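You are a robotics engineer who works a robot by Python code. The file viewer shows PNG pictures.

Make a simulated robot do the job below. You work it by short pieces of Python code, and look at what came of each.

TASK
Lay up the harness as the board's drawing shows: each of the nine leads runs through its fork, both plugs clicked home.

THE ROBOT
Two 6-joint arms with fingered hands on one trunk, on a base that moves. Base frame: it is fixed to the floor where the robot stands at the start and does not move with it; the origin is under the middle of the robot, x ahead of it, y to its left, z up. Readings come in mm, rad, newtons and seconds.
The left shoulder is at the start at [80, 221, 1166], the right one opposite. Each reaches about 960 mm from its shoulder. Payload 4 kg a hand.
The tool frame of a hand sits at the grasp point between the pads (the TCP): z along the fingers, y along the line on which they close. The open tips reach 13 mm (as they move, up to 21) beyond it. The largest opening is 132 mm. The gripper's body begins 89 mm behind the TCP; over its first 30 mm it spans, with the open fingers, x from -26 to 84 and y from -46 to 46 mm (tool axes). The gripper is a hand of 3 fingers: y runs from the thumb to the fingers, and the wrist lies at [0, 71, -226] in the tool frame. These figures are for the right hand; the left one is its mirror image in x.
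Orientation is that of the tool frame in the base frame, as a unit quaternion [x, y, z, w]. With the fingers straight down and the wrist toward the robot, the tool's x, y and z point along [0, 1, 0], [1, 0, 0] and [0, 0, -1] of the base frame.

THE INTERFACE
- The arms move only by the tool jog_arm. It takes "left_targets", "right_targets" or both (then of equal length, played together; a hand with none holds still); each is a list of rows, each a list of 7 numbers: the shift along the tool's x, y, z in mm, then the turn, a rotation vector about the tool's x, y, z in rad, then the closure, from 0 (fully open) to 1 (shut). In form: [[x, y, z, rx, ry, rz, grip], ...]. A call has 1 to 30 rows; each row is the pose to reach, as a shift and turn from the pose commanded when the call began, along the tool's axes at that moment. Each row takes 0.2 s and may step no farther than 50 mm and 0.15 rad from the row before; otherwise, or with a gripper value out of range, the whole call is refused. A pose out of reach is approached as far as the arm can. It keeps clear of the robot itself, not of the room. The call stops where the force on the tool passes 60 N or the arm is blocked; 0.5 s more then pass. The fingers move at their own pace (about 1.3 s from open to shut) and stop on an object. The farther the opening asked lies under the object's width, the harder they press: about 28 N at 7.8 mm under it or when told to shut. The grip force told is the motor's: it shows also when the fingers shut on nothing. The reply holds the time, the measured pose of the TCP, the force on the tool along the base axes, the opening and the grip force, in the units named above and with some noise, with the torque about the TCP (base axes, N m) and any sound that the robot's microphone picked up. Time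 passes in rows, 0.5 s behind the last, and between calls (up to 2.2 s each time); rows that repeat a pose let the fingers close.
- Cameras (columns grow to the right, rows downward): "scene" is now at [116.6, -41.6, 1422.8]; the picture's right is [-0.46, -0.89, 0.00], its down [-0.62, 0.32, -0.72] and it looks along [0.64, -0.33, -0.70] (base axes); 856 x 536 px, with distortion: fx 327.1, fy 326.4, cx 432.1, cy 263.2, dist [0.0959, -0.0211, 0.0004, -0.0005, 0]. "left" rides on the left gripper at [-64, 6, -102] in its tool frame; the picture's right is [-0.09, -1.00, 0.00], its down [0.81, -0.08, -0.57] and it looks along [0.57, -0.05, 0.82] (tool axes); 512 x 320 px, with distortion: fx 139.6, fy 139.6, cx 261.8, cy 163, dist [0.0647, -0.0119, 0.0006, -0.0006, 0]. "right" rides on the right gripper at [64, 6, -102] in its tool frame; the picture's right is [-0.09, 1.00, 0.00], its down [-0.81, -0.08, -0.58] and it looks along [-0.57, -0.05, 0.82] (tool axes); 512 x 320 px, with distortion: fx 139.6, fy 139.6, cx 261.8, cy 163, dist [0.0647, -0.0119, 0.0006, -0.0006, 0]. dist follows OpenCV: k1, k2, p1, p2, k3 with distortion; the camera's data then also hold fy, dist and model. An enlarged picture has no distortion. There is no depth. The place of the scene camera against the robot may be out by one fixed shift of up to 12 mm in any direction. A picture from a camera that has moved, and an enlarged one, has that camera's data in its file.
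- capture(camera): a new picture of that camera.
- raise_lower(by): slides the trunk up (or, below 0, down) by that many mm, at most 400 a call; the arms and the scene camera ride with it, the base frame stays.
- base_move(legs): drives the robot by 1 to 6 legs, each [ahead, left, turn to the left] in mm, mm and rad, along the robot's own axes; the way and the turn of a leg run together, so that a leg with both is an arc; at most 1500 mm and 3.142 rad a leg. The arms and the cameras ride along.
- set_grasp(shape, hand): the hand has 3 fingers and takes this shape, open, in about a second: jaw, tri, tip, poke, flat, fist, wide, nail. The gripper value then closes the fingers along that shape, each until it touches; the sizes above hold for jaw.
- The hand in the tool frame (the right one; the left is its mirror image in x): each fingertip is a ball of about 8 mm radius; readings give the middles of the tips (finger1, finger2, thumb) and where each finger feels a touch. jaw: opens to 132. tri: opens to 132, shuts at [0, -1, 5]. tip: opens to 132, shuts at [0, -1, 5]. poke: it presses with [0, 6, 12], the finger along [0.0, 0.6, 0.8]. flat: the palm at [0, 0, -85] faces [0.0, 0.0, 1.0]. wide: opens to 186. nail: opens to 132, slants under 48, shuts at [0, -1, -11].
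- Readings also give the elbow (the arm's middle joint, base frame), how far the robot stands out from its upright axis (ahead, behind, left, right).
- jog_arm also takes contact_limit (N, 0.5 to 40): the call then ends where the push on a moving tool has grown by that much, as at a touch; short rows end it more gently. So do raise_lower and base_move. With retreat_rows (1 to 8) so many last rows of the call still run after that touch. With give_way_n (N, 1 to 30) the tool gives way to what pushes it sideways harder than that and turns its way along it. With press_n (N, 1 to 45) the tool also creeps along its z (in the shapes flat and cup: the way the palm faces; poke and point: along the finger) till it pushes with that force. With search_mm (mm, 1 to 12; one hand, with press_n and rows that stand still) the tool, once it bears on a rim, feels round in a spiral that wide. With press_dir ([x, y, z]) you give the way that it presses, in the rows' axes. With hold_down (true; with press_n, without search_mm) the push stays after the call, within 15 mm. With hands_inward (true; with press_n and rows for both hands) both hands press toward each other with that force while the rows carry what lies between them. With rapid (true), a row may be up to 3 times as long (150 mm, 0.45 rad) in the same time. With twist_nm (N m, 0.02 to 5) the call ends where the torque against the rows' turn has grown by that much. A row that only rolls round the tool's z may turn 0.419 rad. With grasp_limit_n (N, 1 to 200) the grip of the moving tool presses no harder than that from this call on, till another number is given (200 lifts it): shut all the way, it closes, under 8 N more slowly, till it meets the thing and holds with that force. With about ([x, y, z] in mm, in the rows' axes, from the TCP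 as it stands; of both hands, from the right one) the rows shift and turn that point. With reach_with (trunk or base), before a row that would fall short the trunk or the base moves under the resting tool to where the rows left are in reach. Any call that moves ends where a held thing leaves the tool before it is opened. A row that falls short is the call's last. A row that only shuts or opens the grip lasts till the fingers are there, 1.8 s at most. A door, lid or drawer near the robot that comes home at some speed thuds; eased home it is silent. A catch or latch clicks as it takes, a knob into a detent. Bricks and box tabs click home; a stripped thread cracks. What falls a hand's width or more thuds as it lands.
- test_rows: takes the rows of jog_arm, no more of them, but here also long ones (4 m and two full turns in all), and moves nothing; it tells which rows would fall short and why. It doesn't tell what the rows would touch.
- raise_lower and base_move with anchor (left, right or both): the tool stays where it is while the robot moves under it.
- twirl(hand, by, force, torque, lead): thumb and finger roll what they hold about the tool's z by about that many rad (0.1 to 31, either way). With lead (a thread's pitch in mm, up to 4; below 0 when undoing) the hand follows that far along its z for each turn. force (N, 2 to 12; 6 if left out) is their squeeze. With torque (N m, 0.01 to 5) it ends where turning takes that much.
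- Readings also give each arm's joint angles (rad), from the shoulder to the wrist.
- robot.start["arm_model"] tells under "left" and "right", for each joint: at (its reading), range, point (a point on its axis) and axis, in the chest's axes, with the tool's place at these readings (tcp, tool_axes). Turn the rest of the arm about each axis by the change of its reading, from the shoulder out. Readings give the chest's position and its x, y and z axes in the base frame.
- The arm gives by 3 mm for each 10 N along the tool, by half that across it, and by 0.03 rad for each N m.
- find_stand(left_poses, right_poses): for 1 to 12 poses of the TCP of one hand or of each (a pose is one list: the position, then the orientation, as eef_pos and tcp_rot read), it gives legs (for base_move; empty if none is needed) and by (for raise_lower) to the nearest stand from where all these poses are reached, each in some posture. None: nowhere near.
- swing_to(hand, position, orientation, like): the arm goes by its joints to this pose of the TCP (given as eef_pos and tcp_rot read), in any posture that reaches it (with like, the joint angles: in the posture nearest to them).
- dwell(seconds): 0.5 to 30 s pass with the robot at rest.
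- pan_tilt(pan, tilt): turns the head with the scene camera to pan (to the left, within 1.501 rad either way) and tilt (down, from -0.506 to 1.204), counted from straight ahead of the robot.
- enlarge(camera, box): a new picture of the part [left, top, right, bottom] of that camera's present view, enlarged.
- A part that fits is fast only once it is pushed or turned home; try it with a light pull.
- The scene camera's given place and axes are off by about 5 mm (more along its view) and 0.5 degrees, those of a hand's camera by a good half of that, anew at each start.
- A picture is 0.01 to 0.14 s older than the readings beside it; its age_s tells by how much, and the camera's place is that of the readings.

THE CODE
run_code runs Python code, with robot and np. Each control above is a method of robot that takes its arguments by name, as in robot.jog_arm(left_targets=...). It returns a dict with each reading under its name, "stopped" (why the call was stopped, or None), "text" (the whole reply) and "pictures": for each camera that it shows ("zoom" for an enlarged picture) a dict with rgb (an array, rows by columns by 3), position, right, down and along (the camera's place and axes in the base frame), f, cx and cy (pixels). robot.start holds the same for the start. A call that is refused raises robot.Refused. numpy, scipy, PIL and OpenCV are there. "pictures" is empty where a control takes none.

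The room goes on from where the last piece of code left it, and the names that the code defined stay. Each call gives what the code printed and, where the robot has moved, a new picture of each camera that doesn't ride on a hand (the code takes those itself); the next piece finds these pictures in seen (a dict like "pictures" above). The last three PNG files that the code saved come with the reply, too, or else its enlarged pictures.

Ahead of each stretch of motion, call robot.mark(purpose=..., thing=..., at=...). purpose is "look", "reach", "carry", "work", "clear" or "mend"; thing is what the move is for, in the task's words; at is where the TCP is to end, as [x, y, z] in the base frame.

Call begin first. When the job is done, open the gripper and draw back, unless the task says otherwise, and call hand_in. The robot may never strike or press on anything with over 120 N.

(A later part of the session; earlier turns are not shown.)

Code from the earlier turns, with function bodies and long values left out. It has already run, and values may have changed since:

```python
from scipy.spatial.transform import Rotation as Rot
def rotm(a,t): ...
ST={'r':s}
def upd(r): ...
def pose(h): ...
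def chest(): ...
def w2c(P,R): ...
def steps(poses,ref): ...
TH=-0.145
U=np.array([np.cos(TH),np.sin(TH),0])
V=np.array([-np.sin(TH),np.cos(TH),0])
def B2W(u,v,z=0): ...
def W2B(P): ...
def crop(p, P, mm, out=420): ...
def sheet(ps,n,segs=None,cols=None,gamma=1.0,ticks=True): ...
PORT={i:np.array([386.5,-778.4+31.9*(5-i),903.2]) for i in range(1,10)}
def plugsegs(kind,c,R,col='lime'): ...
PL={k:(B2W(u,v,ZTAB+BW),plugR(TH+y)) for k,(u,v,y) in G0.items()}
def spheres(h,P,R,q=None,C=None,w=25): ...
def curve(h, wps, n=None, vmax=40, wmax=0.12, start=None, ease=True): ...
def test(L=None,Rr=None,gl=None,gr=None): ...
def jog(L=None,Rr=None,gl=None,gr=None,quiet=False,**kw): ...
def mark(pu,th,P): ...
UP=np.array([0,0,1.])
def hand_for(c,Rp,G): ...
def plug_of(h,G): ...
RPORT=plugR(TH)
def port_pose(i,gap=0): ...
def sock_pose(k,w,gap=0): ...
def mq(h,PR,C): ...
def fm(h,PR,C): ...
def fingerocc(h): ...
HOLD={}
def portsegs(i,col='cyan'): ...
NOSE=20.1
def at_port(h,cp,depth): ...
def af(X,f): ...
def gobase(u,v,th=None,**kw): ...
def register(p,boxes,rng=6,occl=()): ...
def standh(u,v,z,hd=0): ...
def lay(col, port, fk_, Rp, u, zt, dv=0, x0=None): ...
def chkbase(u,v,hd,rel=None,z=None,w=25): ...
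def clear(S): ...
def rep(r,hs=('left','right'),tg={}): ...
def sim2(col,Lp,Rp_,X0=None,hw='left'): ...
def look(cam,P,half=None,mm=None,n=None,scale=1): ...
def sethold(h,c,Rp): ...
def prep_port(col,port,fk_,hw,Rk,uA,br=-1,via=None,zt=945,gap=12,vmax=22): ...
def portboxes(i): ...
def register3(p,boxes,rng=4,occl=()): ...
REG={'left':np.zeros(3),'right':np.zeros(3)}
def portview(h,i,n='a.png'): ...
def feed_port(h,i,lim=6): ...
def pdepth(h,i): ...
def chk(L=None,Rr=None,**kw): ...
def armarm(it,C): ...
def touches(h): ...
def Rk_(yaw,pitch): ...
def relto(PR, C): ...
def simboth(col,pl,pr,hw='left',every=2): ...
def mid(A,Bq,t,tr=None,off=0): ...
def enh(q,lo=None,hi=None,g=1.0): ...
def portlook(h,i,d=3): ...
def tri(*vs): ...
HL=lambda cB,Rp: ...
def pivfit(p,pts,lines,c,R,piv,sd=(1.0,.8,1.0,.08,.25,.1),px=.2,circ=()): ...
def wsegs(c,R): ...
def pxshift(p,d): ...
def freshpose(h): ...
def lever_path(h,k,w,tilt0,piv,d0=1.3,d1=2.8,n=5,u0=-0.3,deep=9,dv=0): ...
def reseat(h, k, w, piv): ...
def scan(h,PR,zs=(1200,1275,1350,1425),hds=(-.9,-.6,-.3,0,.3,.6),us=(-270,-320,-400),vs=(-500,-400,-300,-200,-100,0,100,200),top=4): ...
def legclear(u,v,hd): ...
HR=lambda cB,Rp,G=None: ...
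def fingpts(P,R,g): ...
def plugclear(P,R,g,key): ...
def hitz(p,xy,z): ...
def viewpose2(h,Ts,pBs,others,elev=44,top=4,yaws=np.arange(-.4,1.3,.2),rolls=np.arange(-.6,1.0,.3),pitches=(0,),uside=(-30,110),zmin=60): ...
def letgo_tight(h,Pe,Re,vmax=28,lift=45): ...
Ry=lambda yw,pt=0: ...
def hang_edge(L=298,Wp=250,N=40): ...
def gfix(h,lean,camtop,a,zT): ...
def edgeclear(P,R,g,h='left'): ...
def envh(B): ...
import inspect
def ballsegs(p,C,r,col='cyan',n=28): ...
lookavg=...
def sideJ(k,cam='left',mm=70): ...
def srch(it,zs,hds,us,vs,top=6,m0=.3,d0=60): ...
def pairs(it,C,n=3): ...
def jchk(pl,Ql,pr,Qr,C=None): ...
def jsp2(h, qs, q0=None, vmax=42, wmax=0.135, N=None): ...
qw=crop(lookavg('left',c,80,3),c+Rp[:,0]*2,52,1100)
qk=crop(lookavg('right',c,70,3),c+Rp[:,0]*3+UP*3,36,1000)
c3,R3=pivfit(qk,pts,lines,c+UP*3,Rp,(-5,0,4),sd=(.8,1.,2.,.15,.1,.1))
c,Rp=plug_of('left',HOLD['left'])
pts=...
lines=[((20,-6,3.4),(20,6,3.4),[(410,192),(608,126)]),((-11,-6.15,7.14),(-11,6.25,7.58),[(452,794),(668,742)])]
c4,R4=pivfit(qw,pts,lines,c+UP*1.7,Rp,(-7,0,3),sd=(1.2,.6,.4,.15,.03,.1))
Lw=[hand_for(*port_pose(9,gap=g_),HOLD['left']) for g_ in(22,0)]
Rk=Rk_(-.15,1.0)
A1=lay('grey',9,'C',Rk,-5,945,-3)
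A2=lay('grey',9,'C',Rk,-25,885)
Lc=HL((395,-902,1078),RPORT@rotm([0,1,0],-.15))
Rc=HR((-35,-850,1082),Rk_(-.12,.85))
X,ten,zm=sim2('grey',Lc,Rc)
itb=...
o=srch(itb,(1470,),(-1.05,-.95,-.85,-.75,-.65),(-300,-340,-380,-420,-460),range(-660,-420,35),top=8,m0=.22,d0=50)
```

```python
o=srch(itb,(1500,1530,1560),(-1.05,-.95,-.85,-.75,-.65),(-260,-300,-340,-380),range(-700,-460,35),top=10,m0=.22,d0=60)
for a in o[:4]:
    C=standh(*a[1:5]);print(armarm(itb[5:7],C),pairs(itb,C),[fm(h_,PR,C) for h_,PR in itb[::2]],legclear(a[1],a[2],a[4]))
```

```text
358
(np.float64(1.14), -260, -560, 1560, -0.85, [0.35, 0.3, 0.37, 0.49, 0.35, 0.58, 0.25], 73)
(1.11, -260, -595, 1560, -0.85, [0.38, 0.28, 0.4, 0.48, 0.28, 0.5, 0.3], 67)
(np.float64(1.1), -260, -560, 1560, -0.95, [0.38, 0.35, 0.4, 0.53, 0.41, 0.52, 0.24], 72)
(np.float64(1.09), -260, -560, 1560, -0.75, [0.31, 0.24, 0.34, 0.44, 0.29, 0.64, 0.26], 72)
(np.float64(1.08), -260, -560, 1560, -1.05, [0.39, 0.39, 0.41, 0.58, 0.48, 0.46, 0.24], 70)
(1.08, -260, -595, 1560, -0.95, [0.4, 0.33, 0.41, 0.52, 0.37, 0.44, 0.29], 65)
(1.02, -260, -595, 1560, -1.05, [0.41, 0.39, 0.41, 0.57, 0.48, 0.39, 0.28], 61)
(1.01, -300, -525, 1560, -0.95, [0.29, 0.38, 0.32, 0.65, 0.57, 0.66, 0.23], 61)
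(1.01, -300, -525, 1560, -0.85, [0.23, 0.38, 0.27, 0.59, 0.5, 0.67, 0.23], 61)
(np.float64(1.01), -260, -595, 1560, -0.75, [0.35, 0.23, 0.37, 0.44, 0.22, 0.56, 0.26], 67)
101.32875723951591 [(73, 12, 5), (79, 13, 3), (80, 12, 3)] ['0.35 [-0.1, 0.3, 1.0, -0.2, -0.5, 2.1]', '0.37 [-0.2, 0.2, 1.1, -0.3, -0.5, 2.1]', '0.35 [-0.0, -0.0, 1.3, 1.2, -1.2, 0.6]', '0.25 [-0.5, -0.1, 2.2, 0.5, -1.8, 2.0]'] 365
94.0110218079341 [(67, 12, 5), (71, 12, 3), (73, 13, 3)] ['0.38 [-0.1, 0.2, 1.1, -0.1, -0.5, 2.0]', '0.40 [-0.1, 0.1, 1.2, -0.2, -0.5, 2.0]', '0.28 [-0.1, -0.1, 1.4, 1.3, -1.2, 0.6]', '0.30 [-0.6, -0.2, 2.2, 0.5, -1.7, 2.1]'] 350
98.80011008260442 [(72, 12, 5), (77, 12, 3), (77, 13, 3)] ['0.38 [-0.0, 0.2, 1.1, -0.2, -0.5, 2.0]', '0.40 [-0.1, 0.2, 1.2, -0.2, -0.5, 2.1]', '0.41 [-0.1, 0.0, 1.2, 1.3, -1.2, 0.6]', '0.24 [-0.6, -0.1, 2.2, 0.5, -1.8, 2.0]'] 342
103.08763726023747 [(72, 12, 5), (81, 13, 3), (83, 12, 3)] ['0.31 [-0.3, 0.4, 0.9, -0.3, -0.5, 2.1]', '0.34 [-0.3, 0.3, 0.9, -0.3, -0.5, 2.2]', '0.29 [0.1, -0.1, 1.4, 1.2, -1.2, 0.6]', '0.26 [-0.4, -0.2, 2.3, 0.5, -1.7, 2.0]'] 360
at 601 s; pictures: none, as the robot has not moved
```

```python
SB=(-265,-570,1550,-.9);Cb=standh(*SB);LC,RC=relto(Lc,Cb),relto(Rc,Cb);print(W2B(LC[0]),W2B(RC[0]))
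L0,R0_=pose('left'),pose('right')
vl=(L0[0]+UP*14-U*4,L0[1]);vr=(R0_[0]+UP*14+U*2,R0_[1])
pl=curve('left',[vl,mid(L0,LC,.5,.4,UP*8),LC],n=12);pr=curve('right',[vr,mid(R0_,RC,.5,.5,UP*4),RC],n=12)
print(steps(pl,L0),steps(pr,R0_));ok=chk(pl,pr);X=simboth('grey',pl,pr,every=1);ok&=test(pl,pr,1,1)
rel={'left':w2c(*LC),'right':w2c(*RC)};chkbase(SB[0],SB[1],SB[3],rel,z=1550);print(X[::4].round().tolist())
```

```text
[ 523.78 -311.57 1007.19] [ 129.09 -481.3  1012.12]
(np.float64(21.283712067741074), 0.03578511622440109) (np.float64(17.26981631771021), 0.08816968609761354)
left 12 rows; joint margin 0.38@0 jump 0.13 clear tips -10@0 fingers 6 body 35 cam 93 arm 159 q_end [-0.07  0.15  0.    1.65 -0.22 -0.92  1.88]
right 12 rows; joint margin 0.15@5 jump 0.21 clear tips -5@0 fingers 16 body 52 cam 35 arm 162 q_end [-0.6  -0.09  0.    2.21  0.53 -1.77  2.06]
arm-arm 63@0
left plug clearance min -7@0 end 123
right plug clearance min -1@0 end 119
lead (row,tension,low z) [(0, -161, 854), (1, -162, 854), (2, -133, 854), (3, 116, 854), (4, 109, 864), (5, 78, 875), (6, 49, 886), (7, 26, 898), (8, 8, 910), (9, -8, 920), (10, -20, 930), (11, -29, 938)]
test: every row is in reach
base way {'left': (83, 10, 0.54, [387.0, -905.0, 1086.0]), 'right': (139, 4, 0.23, [-38.0, -844.0, 1089.0])}
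[[511.0, -316.0, 996.0], [472.0, -338.0, 978.0], [434.0, -358.0, 956.0], [392.0, -377.0, 940.0], [347.0, -396.0, 939.0], [305.0, -414.0, 954.0], [267.0, -430.0, 980.0], [230.0, -444.0, 1009.0], [190.0, -461.0, 1029.0], [148.0, -479.0, 1020.0]]
at 601 s; pictures: scene
```

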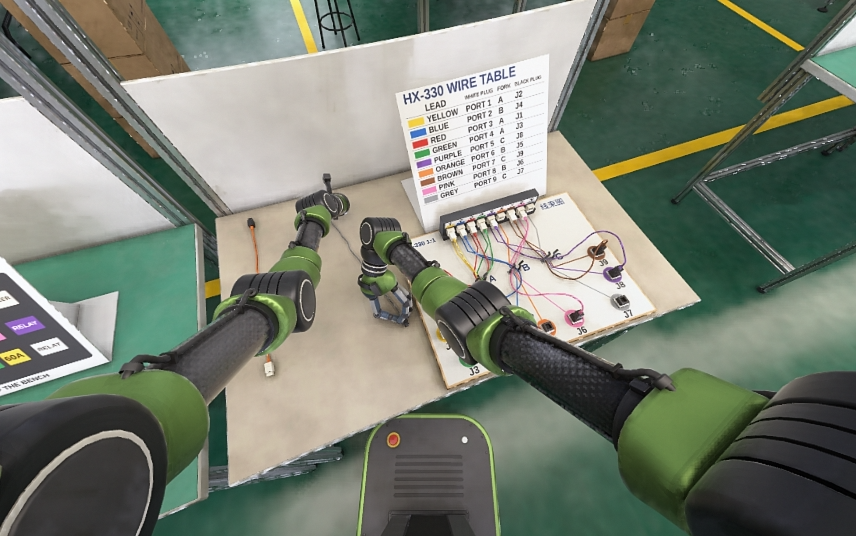

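```python
pr=curve('right',[vr,mid(R0_,RC,.5,.5,UP*8+V*14),RC],n=11);pl=curve('left',[vl,mid(L0,LC,.5,.4,UP*8),LC],n=11)
def gripsok(wl=8.3,wr=9.5): r=ST['r'];return r['left_grip_width']>wl and r['right_grip_width']>wr and r['left_grasp_force']>17 and r['right_grasp_force']>17
mark('carry','grey lead to port 9',Lc[0]);r=jog(pl,pr,1,1)
if not r['stopped'] and gripsok():
    r=upd(robot.raise_lower(by=float(1550-chest()[0][2])));rep(r)
    if not r['stopped'] and gripsok() and chkbase(SB[0],SB[1],SB[3]): r=gobase(SB[0],SB[1],TH+SB[3])
def bothheld():
    c,Rp=plug_of('left',HOLD['left']);qw=crop(look('left',c,mm=80),c+Rp[:,0]*2,52,800)
    c2,Rp2=plug_of('right',HOLD['right']);qk=crop(look('right',c2,mm=70),c2+Rp2[:,0]*3,40,800)
    sheet([enh(qw,g=1.3),enh(qk,g=.55)],'a.png',plugsegs('w',c,Rp)+plugsegs('k',c2,Rp2));return qw,qk
qw,qk=bothheld()
```

```text
t 604.3 stopped  ['left_touch: [-, [8.9, 8.8, 3.2], [2.2, -5.0, 2.7]]', 'right_touch: [[8.8, 10.0, 4.4], -, [2.2, -3.6, 2.4]]']
  left [ 523.9 -311.  1006.4] F(uvz) [-0.1 -0.3 -0.6] w 7.7 g 22.6 miss [ 0.1  0.6 -0.8] 0.004
  right [ 130.1 -480.6 1011.4] F(uvz) [ 0.6 -1.1  0.4] w 10.1 g 21.8 miss [ 1.   0.7 -0.7] 0.007
at 604 s; pictures: scene, a.png
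```

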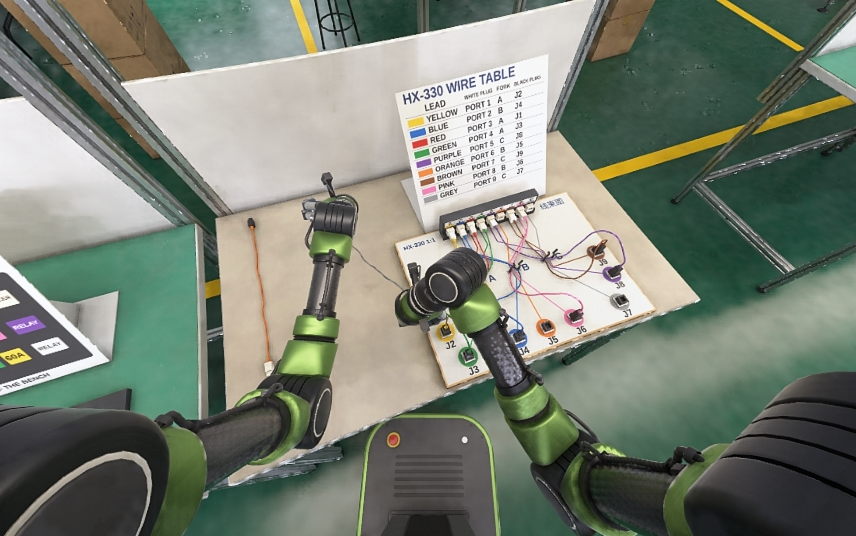

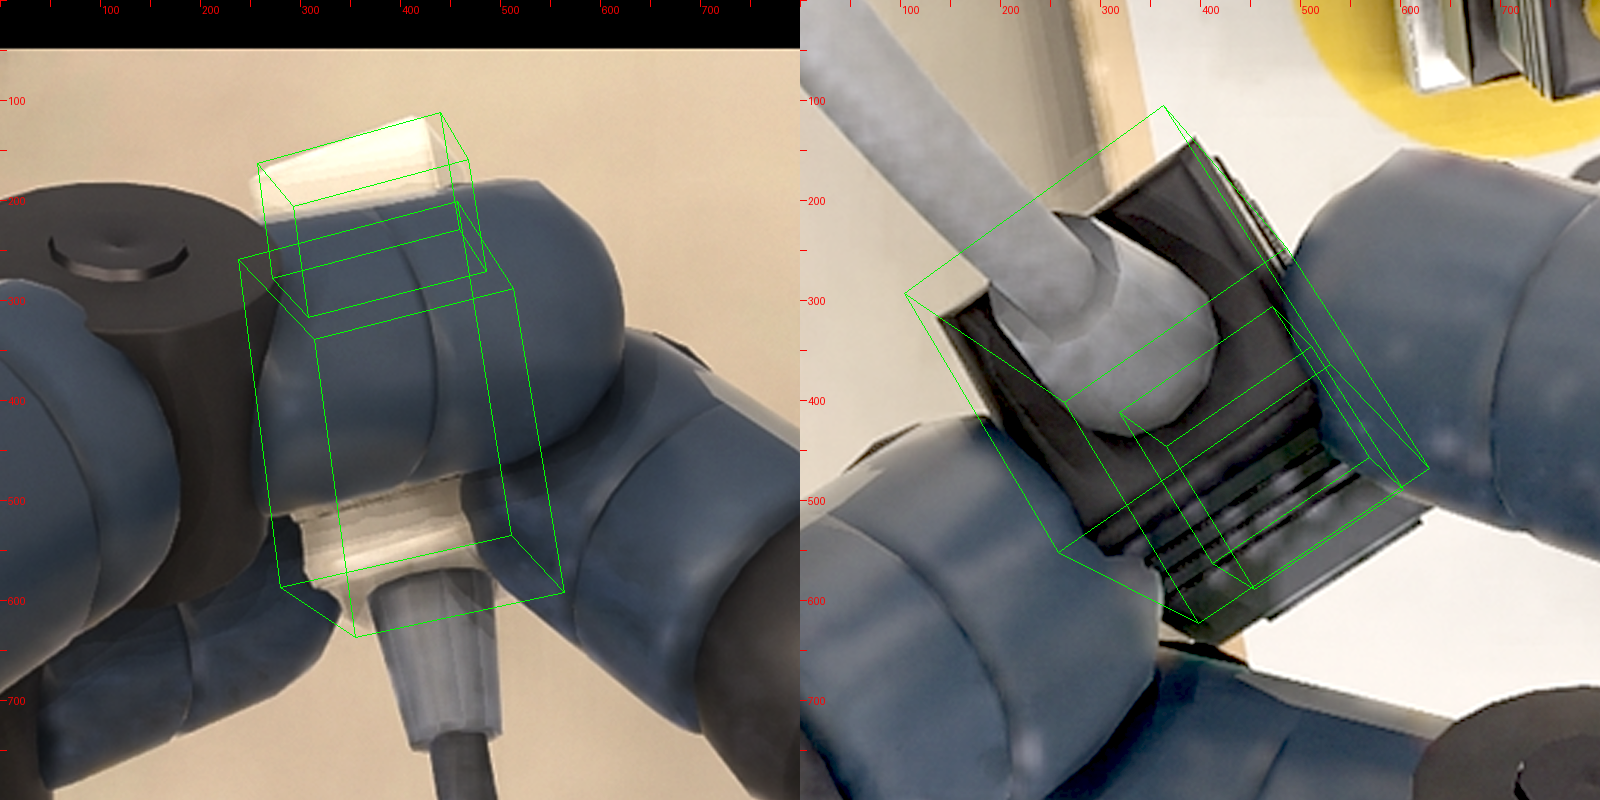

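```python
r=upd(robot.raise_lower(by=float(1550-chest()[0][2])));rep(r)
if not r['stopped'] and gripsok(6.3,8) and chkbase(SB[0],SB[1],SB[3]): r=gobase(SB[0],SB[1],TH+SB[3])
qw,qk=bothheld();touches('left');touches('right')
```

```text
t 605.7 stopped  ['left_touch: [-, [9.8, 8.0, 4.7], [2.4, -4.9, 2.9]]', 'right_touch: [[9.7, 9.0, 3.7], -, [2.2, -5.0, 3.2]]']
  left [ 523.9 -312.  1083.9] F(uvz) [-0.3  0.9 -0.1] w 7.7 g 21.9
  right [ 129.4 -481.2 1089.7] F(uvz) [ 0.8 -0.5 -0.1] w 8.2 g 21.8
base way {'left': (78, 10, 0.54, [388.0, -906.0, 1082.0]), 'right': (136, 4, 0.24, [-37.0, -844.0, 1087.0])}
t 608.7 stopped  ['left_touch: [-, [8.3, 9.2, 3.8], [2.4, -5.3, 3.5]]', 'right_touch: [[9.0, 9.4, 3.8], -, [1.8, -5.2, 2.9]]']
  left [ 394.6 -900.3 1085.2] F(uvz) [-0.5  0.1 -1.1] w 7.7 g 22.3
  right [ -30.4 -840.6 1091.4] F(uvz) [-0.5  0.  -0.2] w 8.2 g 22.4
base [-258.54 -568.74] -0.899
left contacts on plug [[-6.8, 9.0, 3.9], [-6.4, -6.6, 3.2]]
right contacts on plug [[-4.0, 7.1, 4.2], [-3.4, -9.1, 2.5]]
at 609 s; pictures: scene, a.png
```

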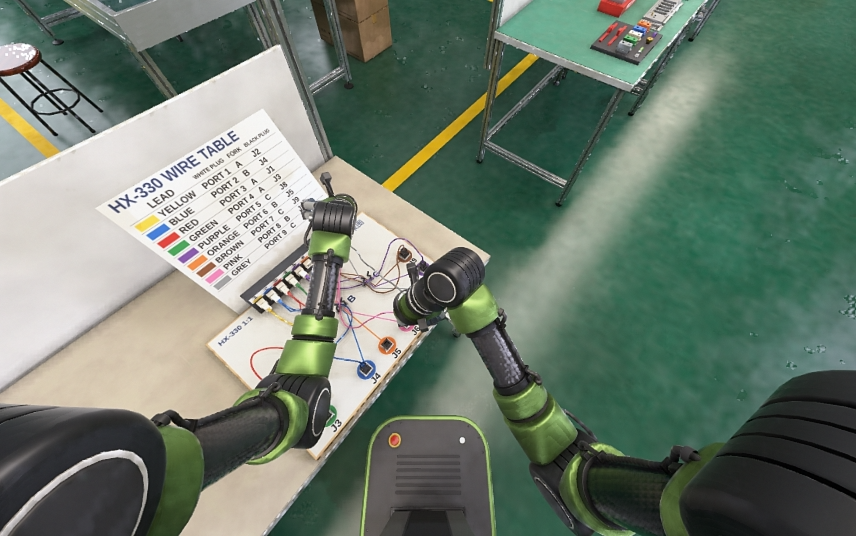

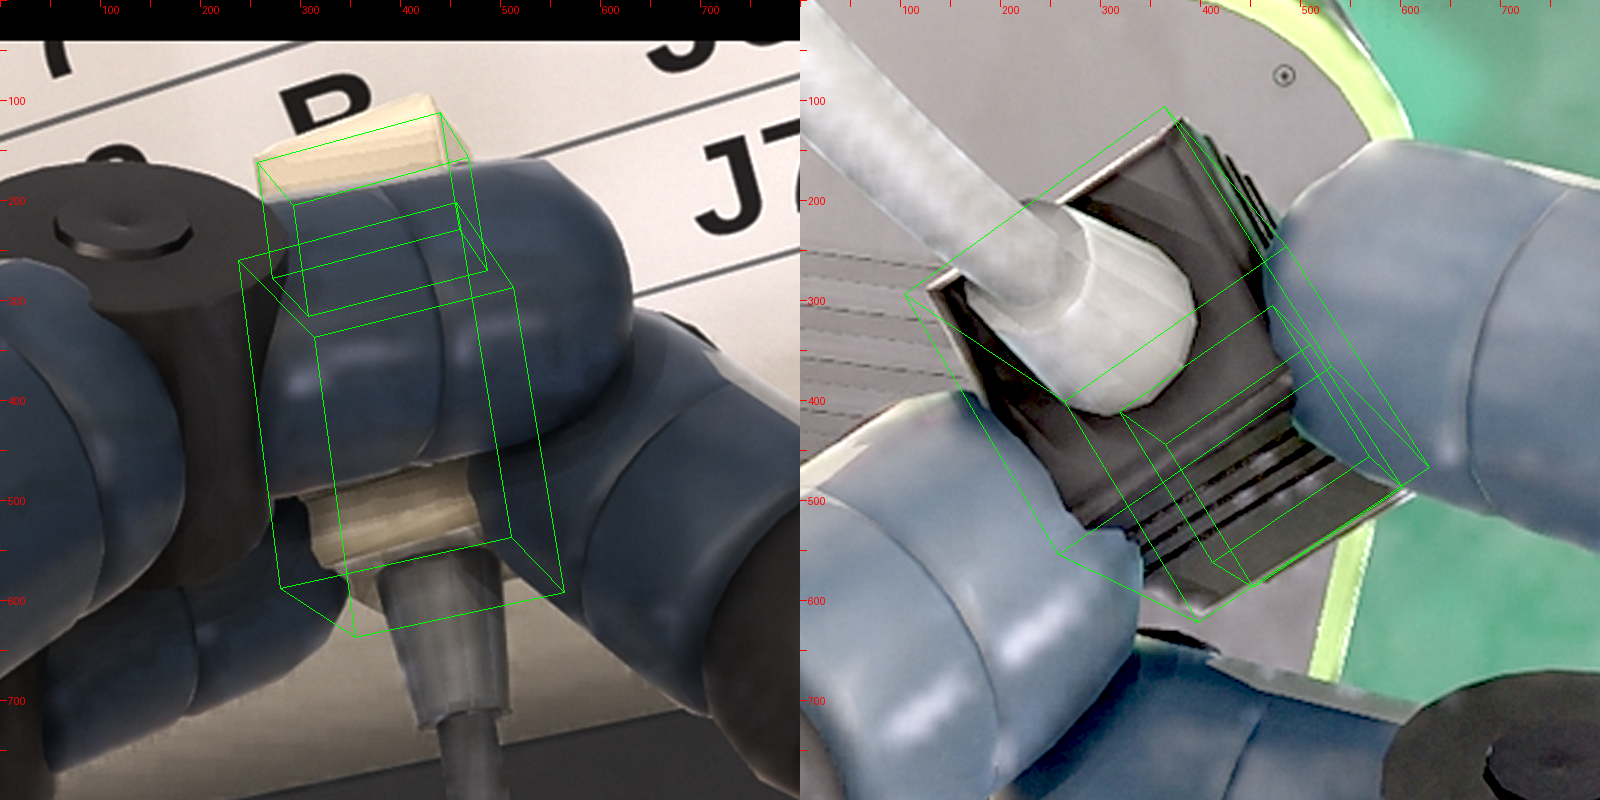

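```python
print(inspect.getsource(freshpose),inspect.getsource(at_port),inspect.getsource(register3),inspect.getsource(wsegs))
pl,pr=prep_port('grey',9,'C','left',Rk,-5,zt=948,gap=12,vmax=24)
ok=chk(pl,pr);X=simboth('grey',pl,pr,every=1);ok&=test(pl,pr,1,1);print(af(X,'C'),X[::3].round().tolist())
Rp=RPORT;cpk=port_pose(8,0)[0];PL['nb']=(cpk,RPORT);print([plugclear(*hand_for(*port_pose(9,g_),HOLD['left']),.94,'nb') for g_ in(20,9,0)],plugclear(*hand_for(*port_pose(9,0),HOLD['left']),.88,'nb'))
```

```text
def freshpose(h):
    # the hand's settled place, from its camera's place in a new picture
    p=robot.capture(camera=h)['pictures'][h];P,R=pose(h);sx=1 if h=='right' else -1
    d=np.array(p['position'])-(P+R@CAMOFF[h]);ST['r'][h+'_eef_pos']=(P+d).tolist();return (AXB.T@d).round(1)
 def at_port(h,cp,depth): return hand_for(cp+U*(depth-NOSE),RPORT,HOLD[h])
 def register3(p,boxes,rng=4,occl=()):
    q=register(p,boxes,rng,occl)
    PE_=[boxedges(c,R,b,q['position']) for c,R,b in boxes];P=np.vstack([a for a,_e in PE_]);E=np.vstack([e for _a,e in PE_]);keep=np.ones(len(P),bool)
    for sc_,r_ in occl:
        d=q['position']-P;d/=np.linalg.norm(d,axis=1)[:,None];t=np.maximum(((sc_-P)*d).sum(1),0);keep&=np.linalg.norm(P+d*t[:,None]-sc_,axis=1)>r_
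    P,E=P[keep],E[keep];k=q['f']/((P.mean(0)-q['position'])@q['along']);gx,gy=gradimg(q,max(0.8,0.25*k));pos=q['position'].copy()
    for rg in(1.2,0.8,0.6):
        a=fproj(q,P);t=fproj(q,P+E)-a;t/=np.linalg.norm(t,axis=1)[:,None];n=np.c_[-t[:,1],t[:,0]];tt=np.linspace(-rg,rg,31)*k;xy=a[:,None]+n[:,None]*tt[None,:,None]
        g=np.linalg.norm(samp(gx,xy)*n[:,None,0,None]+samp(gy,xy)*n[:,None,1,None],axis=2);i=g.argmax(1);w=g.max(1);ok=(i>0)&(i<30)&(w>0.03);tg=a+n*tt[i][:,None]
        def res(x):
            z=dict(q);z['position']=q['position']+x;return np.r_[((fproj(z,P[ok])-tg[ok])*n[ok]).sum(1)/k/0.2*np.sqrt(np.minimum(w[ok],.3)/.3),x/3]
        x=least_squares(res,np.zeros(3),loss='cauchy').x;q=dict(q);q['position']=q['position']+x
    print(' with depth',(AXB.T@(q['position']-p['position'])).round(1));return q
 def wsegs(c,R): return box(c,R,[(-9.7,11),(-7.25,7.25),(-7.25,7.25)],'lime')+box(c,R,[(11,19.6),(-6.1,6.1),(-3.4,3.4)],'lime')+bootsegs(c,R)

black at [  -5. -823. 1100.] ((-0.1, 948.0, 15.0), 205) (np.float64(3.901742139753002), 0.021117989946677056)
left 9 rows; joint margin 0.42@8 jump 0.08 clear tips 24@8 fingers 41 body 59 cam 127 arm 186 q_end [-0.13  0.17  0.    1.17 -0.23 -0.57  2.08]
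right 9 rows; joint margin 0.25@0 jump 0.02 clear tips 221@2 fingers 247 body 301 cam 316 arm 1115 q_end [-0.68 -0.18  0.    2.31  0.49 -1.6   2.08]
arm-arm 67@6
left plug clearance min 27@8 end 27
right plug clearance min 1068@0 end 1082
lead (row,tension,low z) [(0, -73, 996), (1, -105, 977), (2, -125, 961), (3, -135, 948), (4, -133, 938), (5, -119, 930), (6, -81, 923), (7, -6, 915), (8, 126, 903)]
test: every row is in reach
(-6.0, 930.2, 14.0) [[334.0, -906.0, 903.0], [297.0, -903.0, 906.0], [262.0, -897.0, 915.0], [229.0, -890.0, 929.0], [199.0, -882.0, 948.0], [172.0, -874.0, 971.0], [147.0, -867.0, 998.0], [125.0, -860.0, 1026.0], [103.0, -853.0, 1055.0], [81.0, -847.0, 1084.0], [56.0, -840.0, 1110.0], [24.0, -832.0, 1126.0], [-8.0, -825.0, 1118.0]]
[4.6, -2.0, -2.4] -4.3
at 609 s; pictures: scene
```

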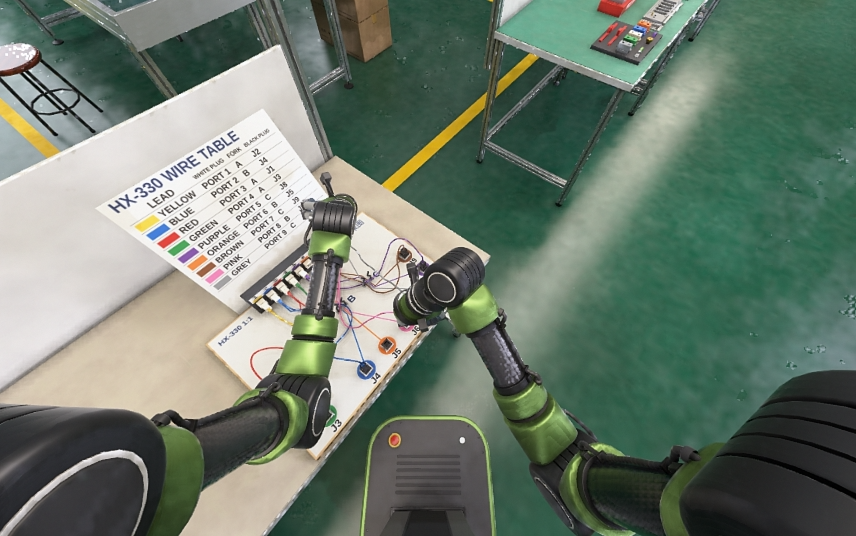

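```python
for cB in((-20,-815,1100),(-12,-812,1100),(-8,-812,1105),(-5,-815,1110)):
    Rq=HR(cB,Rk);o=[]
    for g_ in(21,9,0):
        X,ten,zm=sim2('grey',hand_for(*port_pose(9,g_),HOLD['left']),Rq);X,ten,zm=sim2('grey',hand_for(*port_pose(9,g_),HOLD['left']),Rq,X);o.append((af(X,'C'),ten,round(np.linalg.norm(X[0]-X[-1]))))
    print(cB,o)
```

```text
(-20, -815, 1100) [((-3.8, 932.1, 16.0), 152, 414), ((0.7, 948.0, 16.0), 348, 424), ((3.9, 959.4, 15.0), 590, 431)]
(-12, -812, 1100) [((-3.8, 927.4, 16.0), 80, 408), ((0.9, 943.0, 17.0), 218, 418), ((4.4, 955.4, 16.0), 389, 425)]
(-8, -812, 1105) [((-3.5, 929.0, 16.0), 79, 407), ((1.2, 944.9, 17.0), 212, 417), ((4.7, 957.5, 17.0), 377, 424)]
(-5, -815, 1110) [((-4.0, 930.8, 16.0), 79, 407), ((0.5, 946.9, 16.0), 210, 417), ((3.9, 959.6, 16.0), 371, 424)]
at 609 s; pictures: none, as the robot has not moved
```

```python
pr=curve('right',[HR((-8,-810,1105),Rk)],n=len(pl));ok=chk(pl,pr)
if ok:
    mark('carry','grey lead, white plug to port 9',pl[-1][0]);r=jog(pl,pr,1,1);print(freshpose('left'),freshpose('right'))
    pw=portview('left',9,n=None);pr_=dict(pw);pr_['position']=pw['position']+REG['left'];c,Rp=plug_of('left',HOLD['left'])
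    sheet([enh(pr_,g=1.3)],'a.png',portsegs(9));qw=crop(lookavg('left',c,80,3),c+Rp[:,0]*2,52,1100);sheet([enh(qw,g=1.3)],'b.png');sheet([enh(qw,g=1.3)],'c.png',wsegs(c,Rp))
```

```text
left 9 rows; joint margin 0.42@8 jump 0.08 clear tips 24@8 fingers 41 body 59 cam 127 arm 186 q_end [-0.13  0.17  0.    1.17 -0.23 -0.57  2.08]
right 9 rows; joint margin 0.25@0 jump 0.02 clear tips 217@2 fingers 247 body 301 cam 316 arm 1115 q_end [-0.73 -0.14  0.    2.29  0.46 -1.6   2.13]
arm-arm 53@6
left plug clearance min 27@8 end 27
right plug clearance min 230@7 end 231
t 611.0 stopped  ['left_touch: [-, [9.0, 8.5, 4.0], [1.6, -5.0, 2.3]]', 'right_touch: [[9.6, 8.8, 3.7], -, [1.6, -5.8, 3.2]]']
  left [ 346.6 -910.3  913.9] F(uvz) [-0.  -0.5 -1.4] w 7.7 g 22.0 miss [-1.3 -1.4  1.8] 0.005
  right [ -11.7 -803.7 1111.6] F(uvz) [ 0.7 -0.8  0.9] w 6.9 g 22.4 miss [ 0.4 -0.3 -0.1] 0.006
[ 1.3 -0.4 -1.3] [-0.6 -1.   0.5]
register left [-0.4  1.4  0.2] score 0.58 230
 with depth [ 1.   1.6 -1.1]
expected [[494.0, 296.0], [486.0, 688.0], [505.0, 815.0]]
at 611 s; pictures: scene, a.png, b.png, c.png
```

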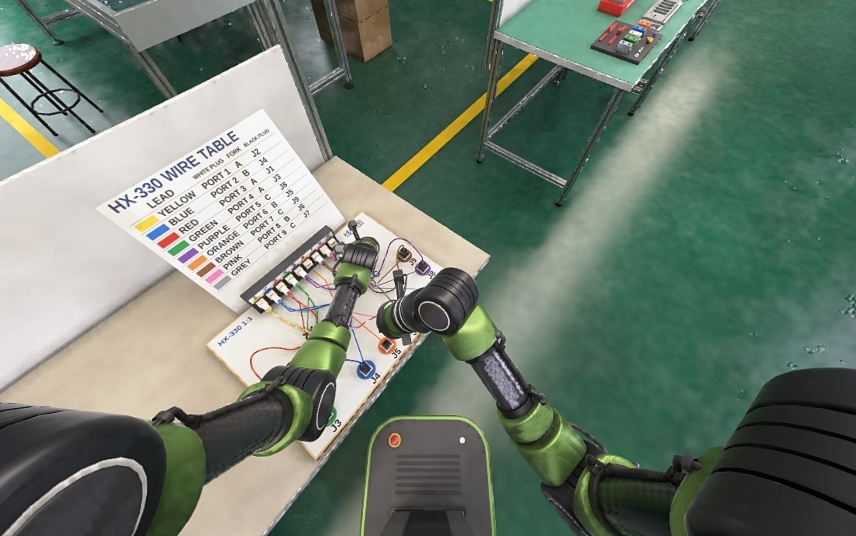

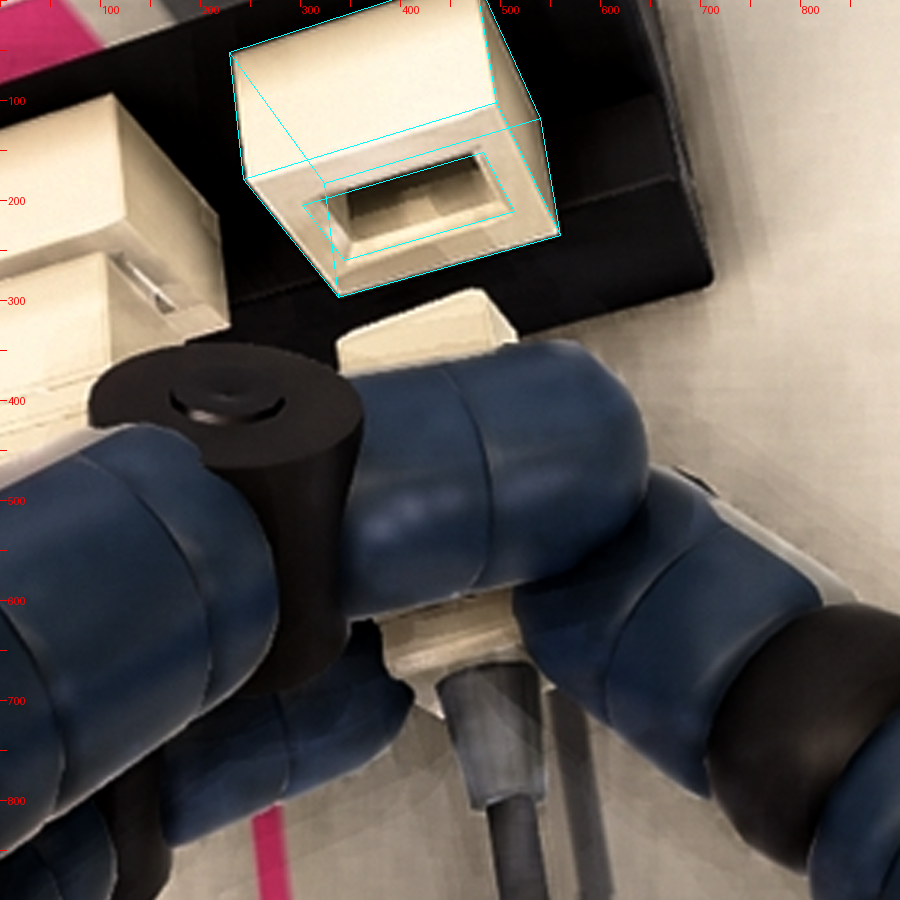

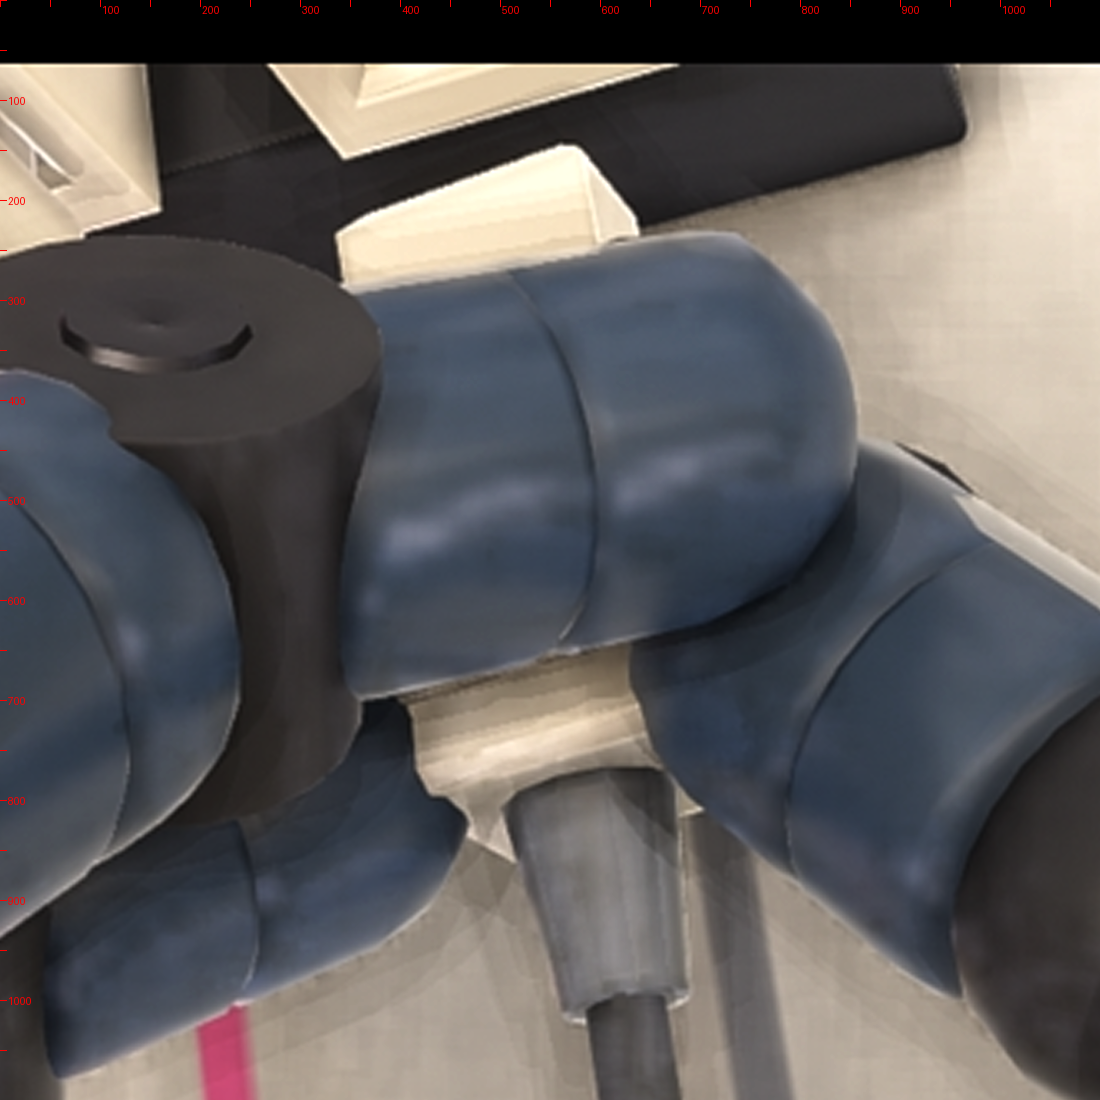

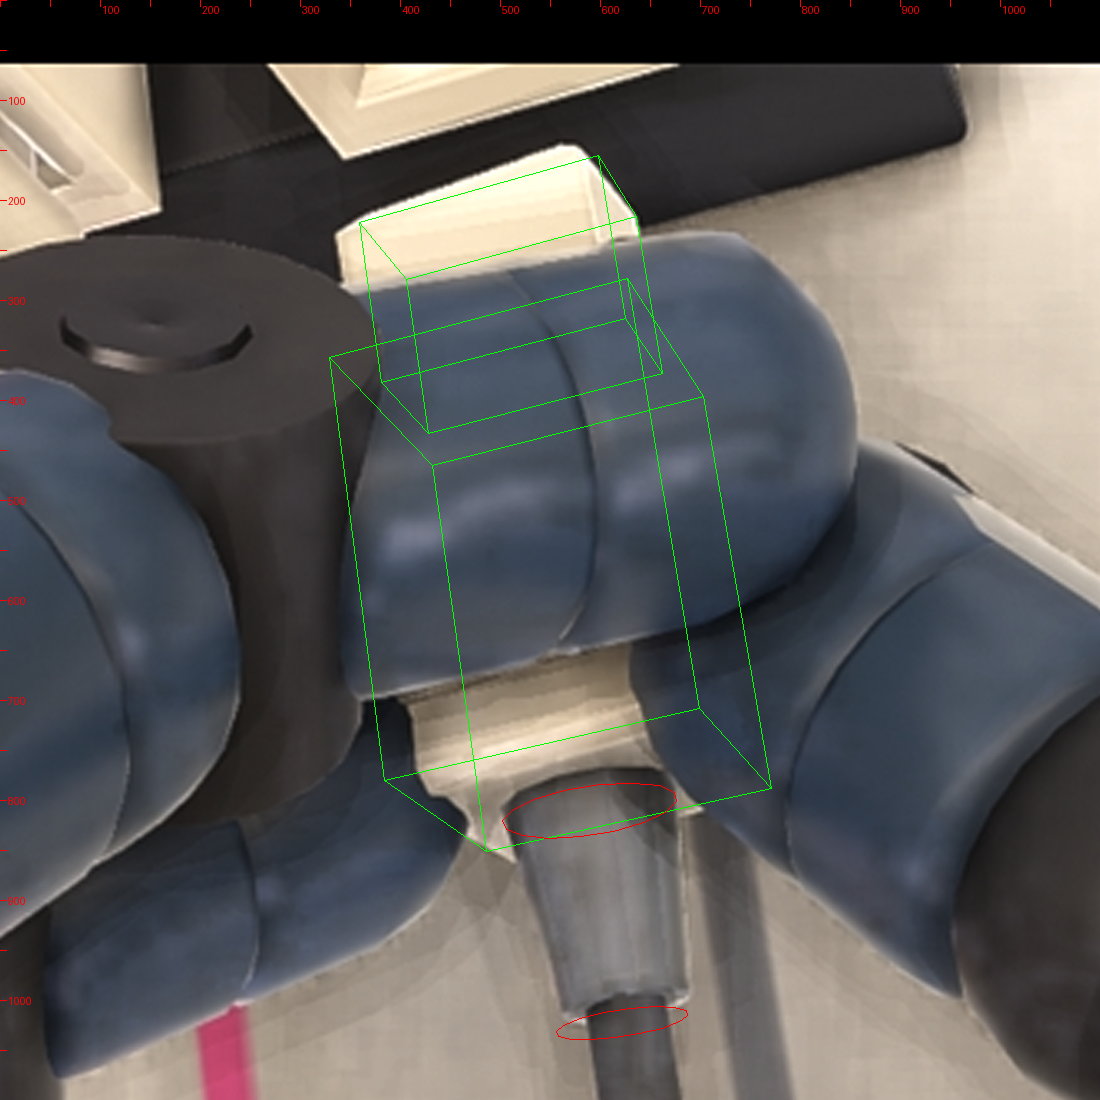

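```python
pts=[((19.6,6.35,3.4),(337,232)),((19.6,-6.35,3.4),(587,151)),((-20.5,.1,0),(627,1005)),((-11,3.45,2.4),(506,802)),((-9.7,7.25,7.25),(416,757))]
lines=[((20,-6,3.4),(20,6,3.4),[(366,212),(566,144)]),((-11,-6.15,7.14),(-11,6.25,7.58),[(434,792),(645,738)])]
c4,R4=pivfit(qw,pts,lines,c,Rp,(-7,0,3.5),sd=(1.,.8,.6,.05,.2,.1));print(W2B(c4+R4[:,0]*NOSE+REG['left'])-PORT[9],Rot.from_matrix(RPORT.T@R4).as_rotvec().round(3).tolist())
zs=lookavg('scene',B2W(*PORT[9])-U*10,130,3);zs2=register(zs,portboxes(9)+portboxes(8),rng=6,occl=fingerocc('left'));zs2=crop(zs2,B2W(*PORT[9])-U*12,80,900)
sheet([enh(zs2,g=1.2)],'a.png',portsegs(9)+wsegs(c4+REG['left'],R4))
c2,Rp2=plug_of('right',HOLD['right']);qk=crop(look('right',c2,mm=70),c2+Rp2[:,0]*3,40,800);sheet([enh(qk,g=.55)],'b.png',plugsegs('k',c2,Rp2));print(ST['r']['right_fingertips'])
```

```text
pivot shift [ 0.5 -0.3 -0.1] turn [0.059, 0.012, 0.046] sd [0.21 0.2  0.54 0.03 0.01 0.01] res [ 0.  -0.3  0.   0.1  0.2 -0.2  0.2  0.2 -1.   0.6 -0.1  0.3 -0.2 -0.1]
[-10.48   1.06  -0.97] [0.06, 0.014, 0.051]
register scene [-3.5 -0.3 -1.1] score 0.61 460
[[11.6, 13.0, 4.7], [-11.5, -2.0, -1.1], [-0.6, -10.0, 2.9]]
at 611 s; pictures: a.png, b.png
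```

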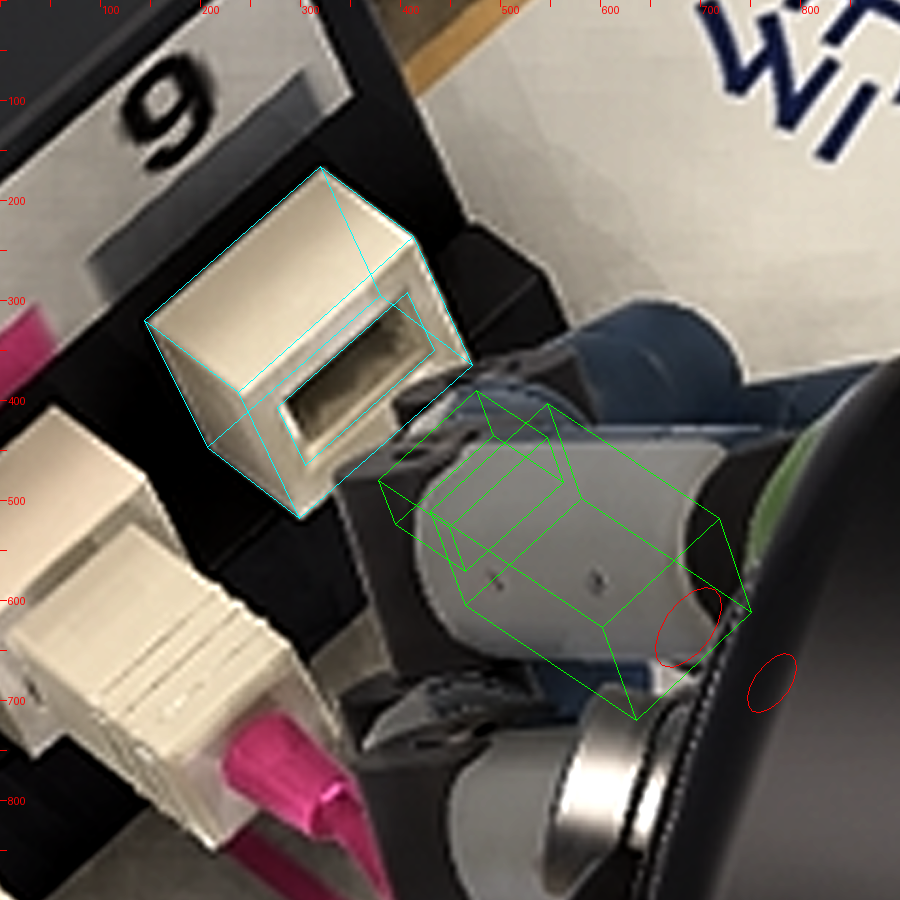

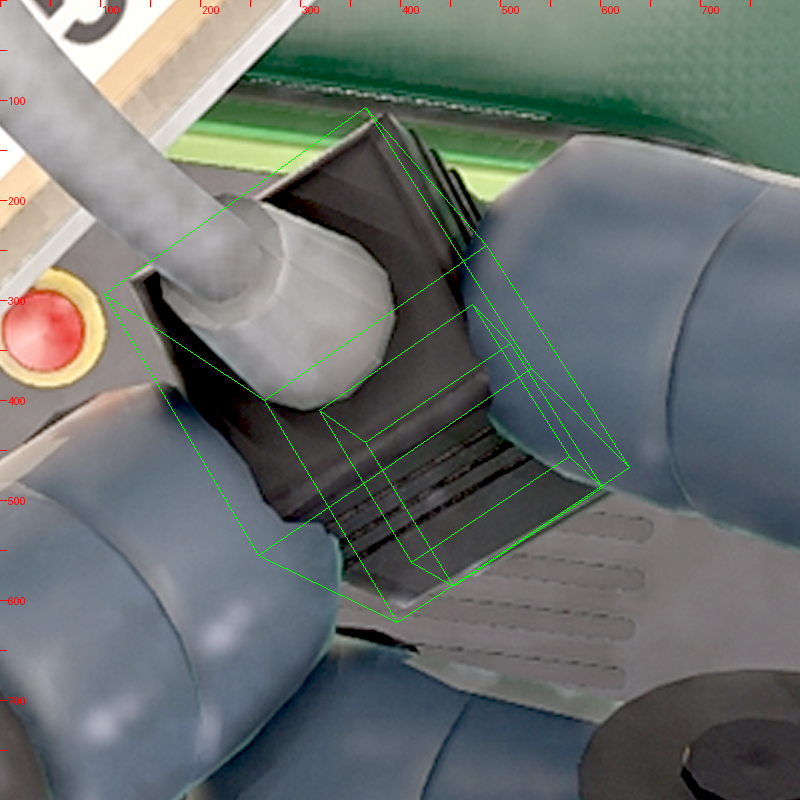

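```python
pts=[((19.6,6.35,3.4),(337,232)),((19.6,-6.35,3.4),(587,151)),((19.6,-6.35,-3.4),(637,221)),((-20.5,.1,0),(627,1005)),((-11,3.45,2.4),(506,802))]
lines=[((20,-6,3.4),(20,6,3.4),[(366,212),(566,144)]),((-11,-6.15,7.14),(-11,6.25,7.58),[(434,792),(645,738)]),((-9.7,-7,-7.25),(-9.7,7,-7.25),[(518,862),(703,810)])]
c4,R4=pivfit(qw,pts,lines,c,Rp,(-7,0,3.5),sd=(1.,.8,.8,.15,.2,.1));print(W2B(c4+R4[:,0]*NOSE+REG['left'])-PORT[9],Rot.from_matrix(RPORT.T@R4).as_rotvec().round(3).tolist())
sheet([enh(qw,g=1.3)],'c.png',wsegs(c4,R4));H0=HOLD['left'];sethold('left',c4,R4);touches('left')
```

```text
pivot shift [-0.2 -0.4  1.6] turn [-0.023, 0.038, 0.038] sd [0.26 0.23 0.73 0.03 0.01 0.01] res [ 0.2  0.   0.1  0.  -0.3 -0.2  0.1  0.2 -0.   0.5  0.2  0.3 -0.1 -0.1 -0.4 -0.3]
[-11.27   0.43  -0.06] [-0.022, 0.04, 0.042]
tips [[-0.1, -8.6, 15.4], [-6.3, 15.1, 0.3], [-6.6, -11.4, 0.7]]
left contacts on plug [[-6.6, 9.1, 1.7], [-6.8, -6.3, 2.9]]
at 611 s; pictures: c.png
```

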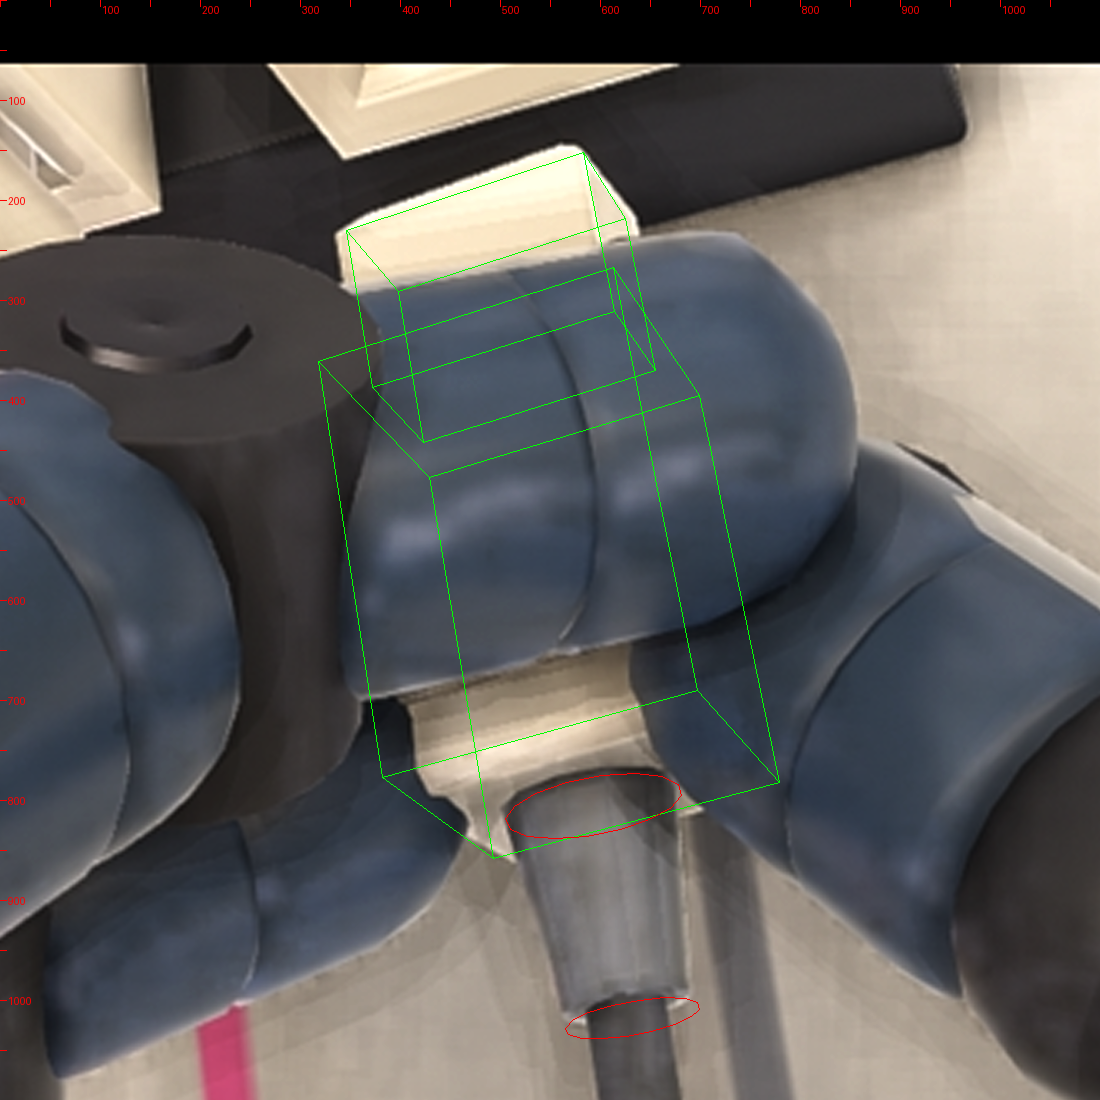

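```python
sethold('left',c4-UP*.4+V*.2,R4)
mark('work','grey lead, white plug into port 9',at_port('left',B2W(*PORT[9]),10)[0])
r=feed_port('left',9,lim=6);touches('left');print(freshpose('left'),ST['r']['right_grip_width'],ST['r']['right_fingertips'])
d=pdepth('left',9);p=portlook('left',9,d)
```

```text
tips [[-0.1, -8.8, 15.8], [-6.3, 14.9, 0.7], [-6.6, -11.6, 1.1]]
t 614.7 stopped stopped in row 14 (left hand): the force on the tool changed by as much as  ['left_touch: [-, [8.8, 8.0, 3.7], [1.8, -5.2, 3.3]]']
  left [ 361.6 -910.2  912.3] F(uvz) [-2.2  0.2  0.6] w 7.8 g 21.9 miss [-8.1  0.2  0.4] 0.005
depth 2.9
left contacts on plug [[-6.8, 8.4, 2.2], [-6.2, -6.6, 2.5]]
[-0.7  0.9 -0.1] 6.9 [[11.6, 13.0, 4.7], [-11.5, -2.0, -1.1], [-0.6, -10.0, 2.9]]
register left [-0.6  0.1 -0.2] score 0.58 141
 with depth [ 0.6  0.1 -1.5]
at 615 s; pictures: scene, a.png
```

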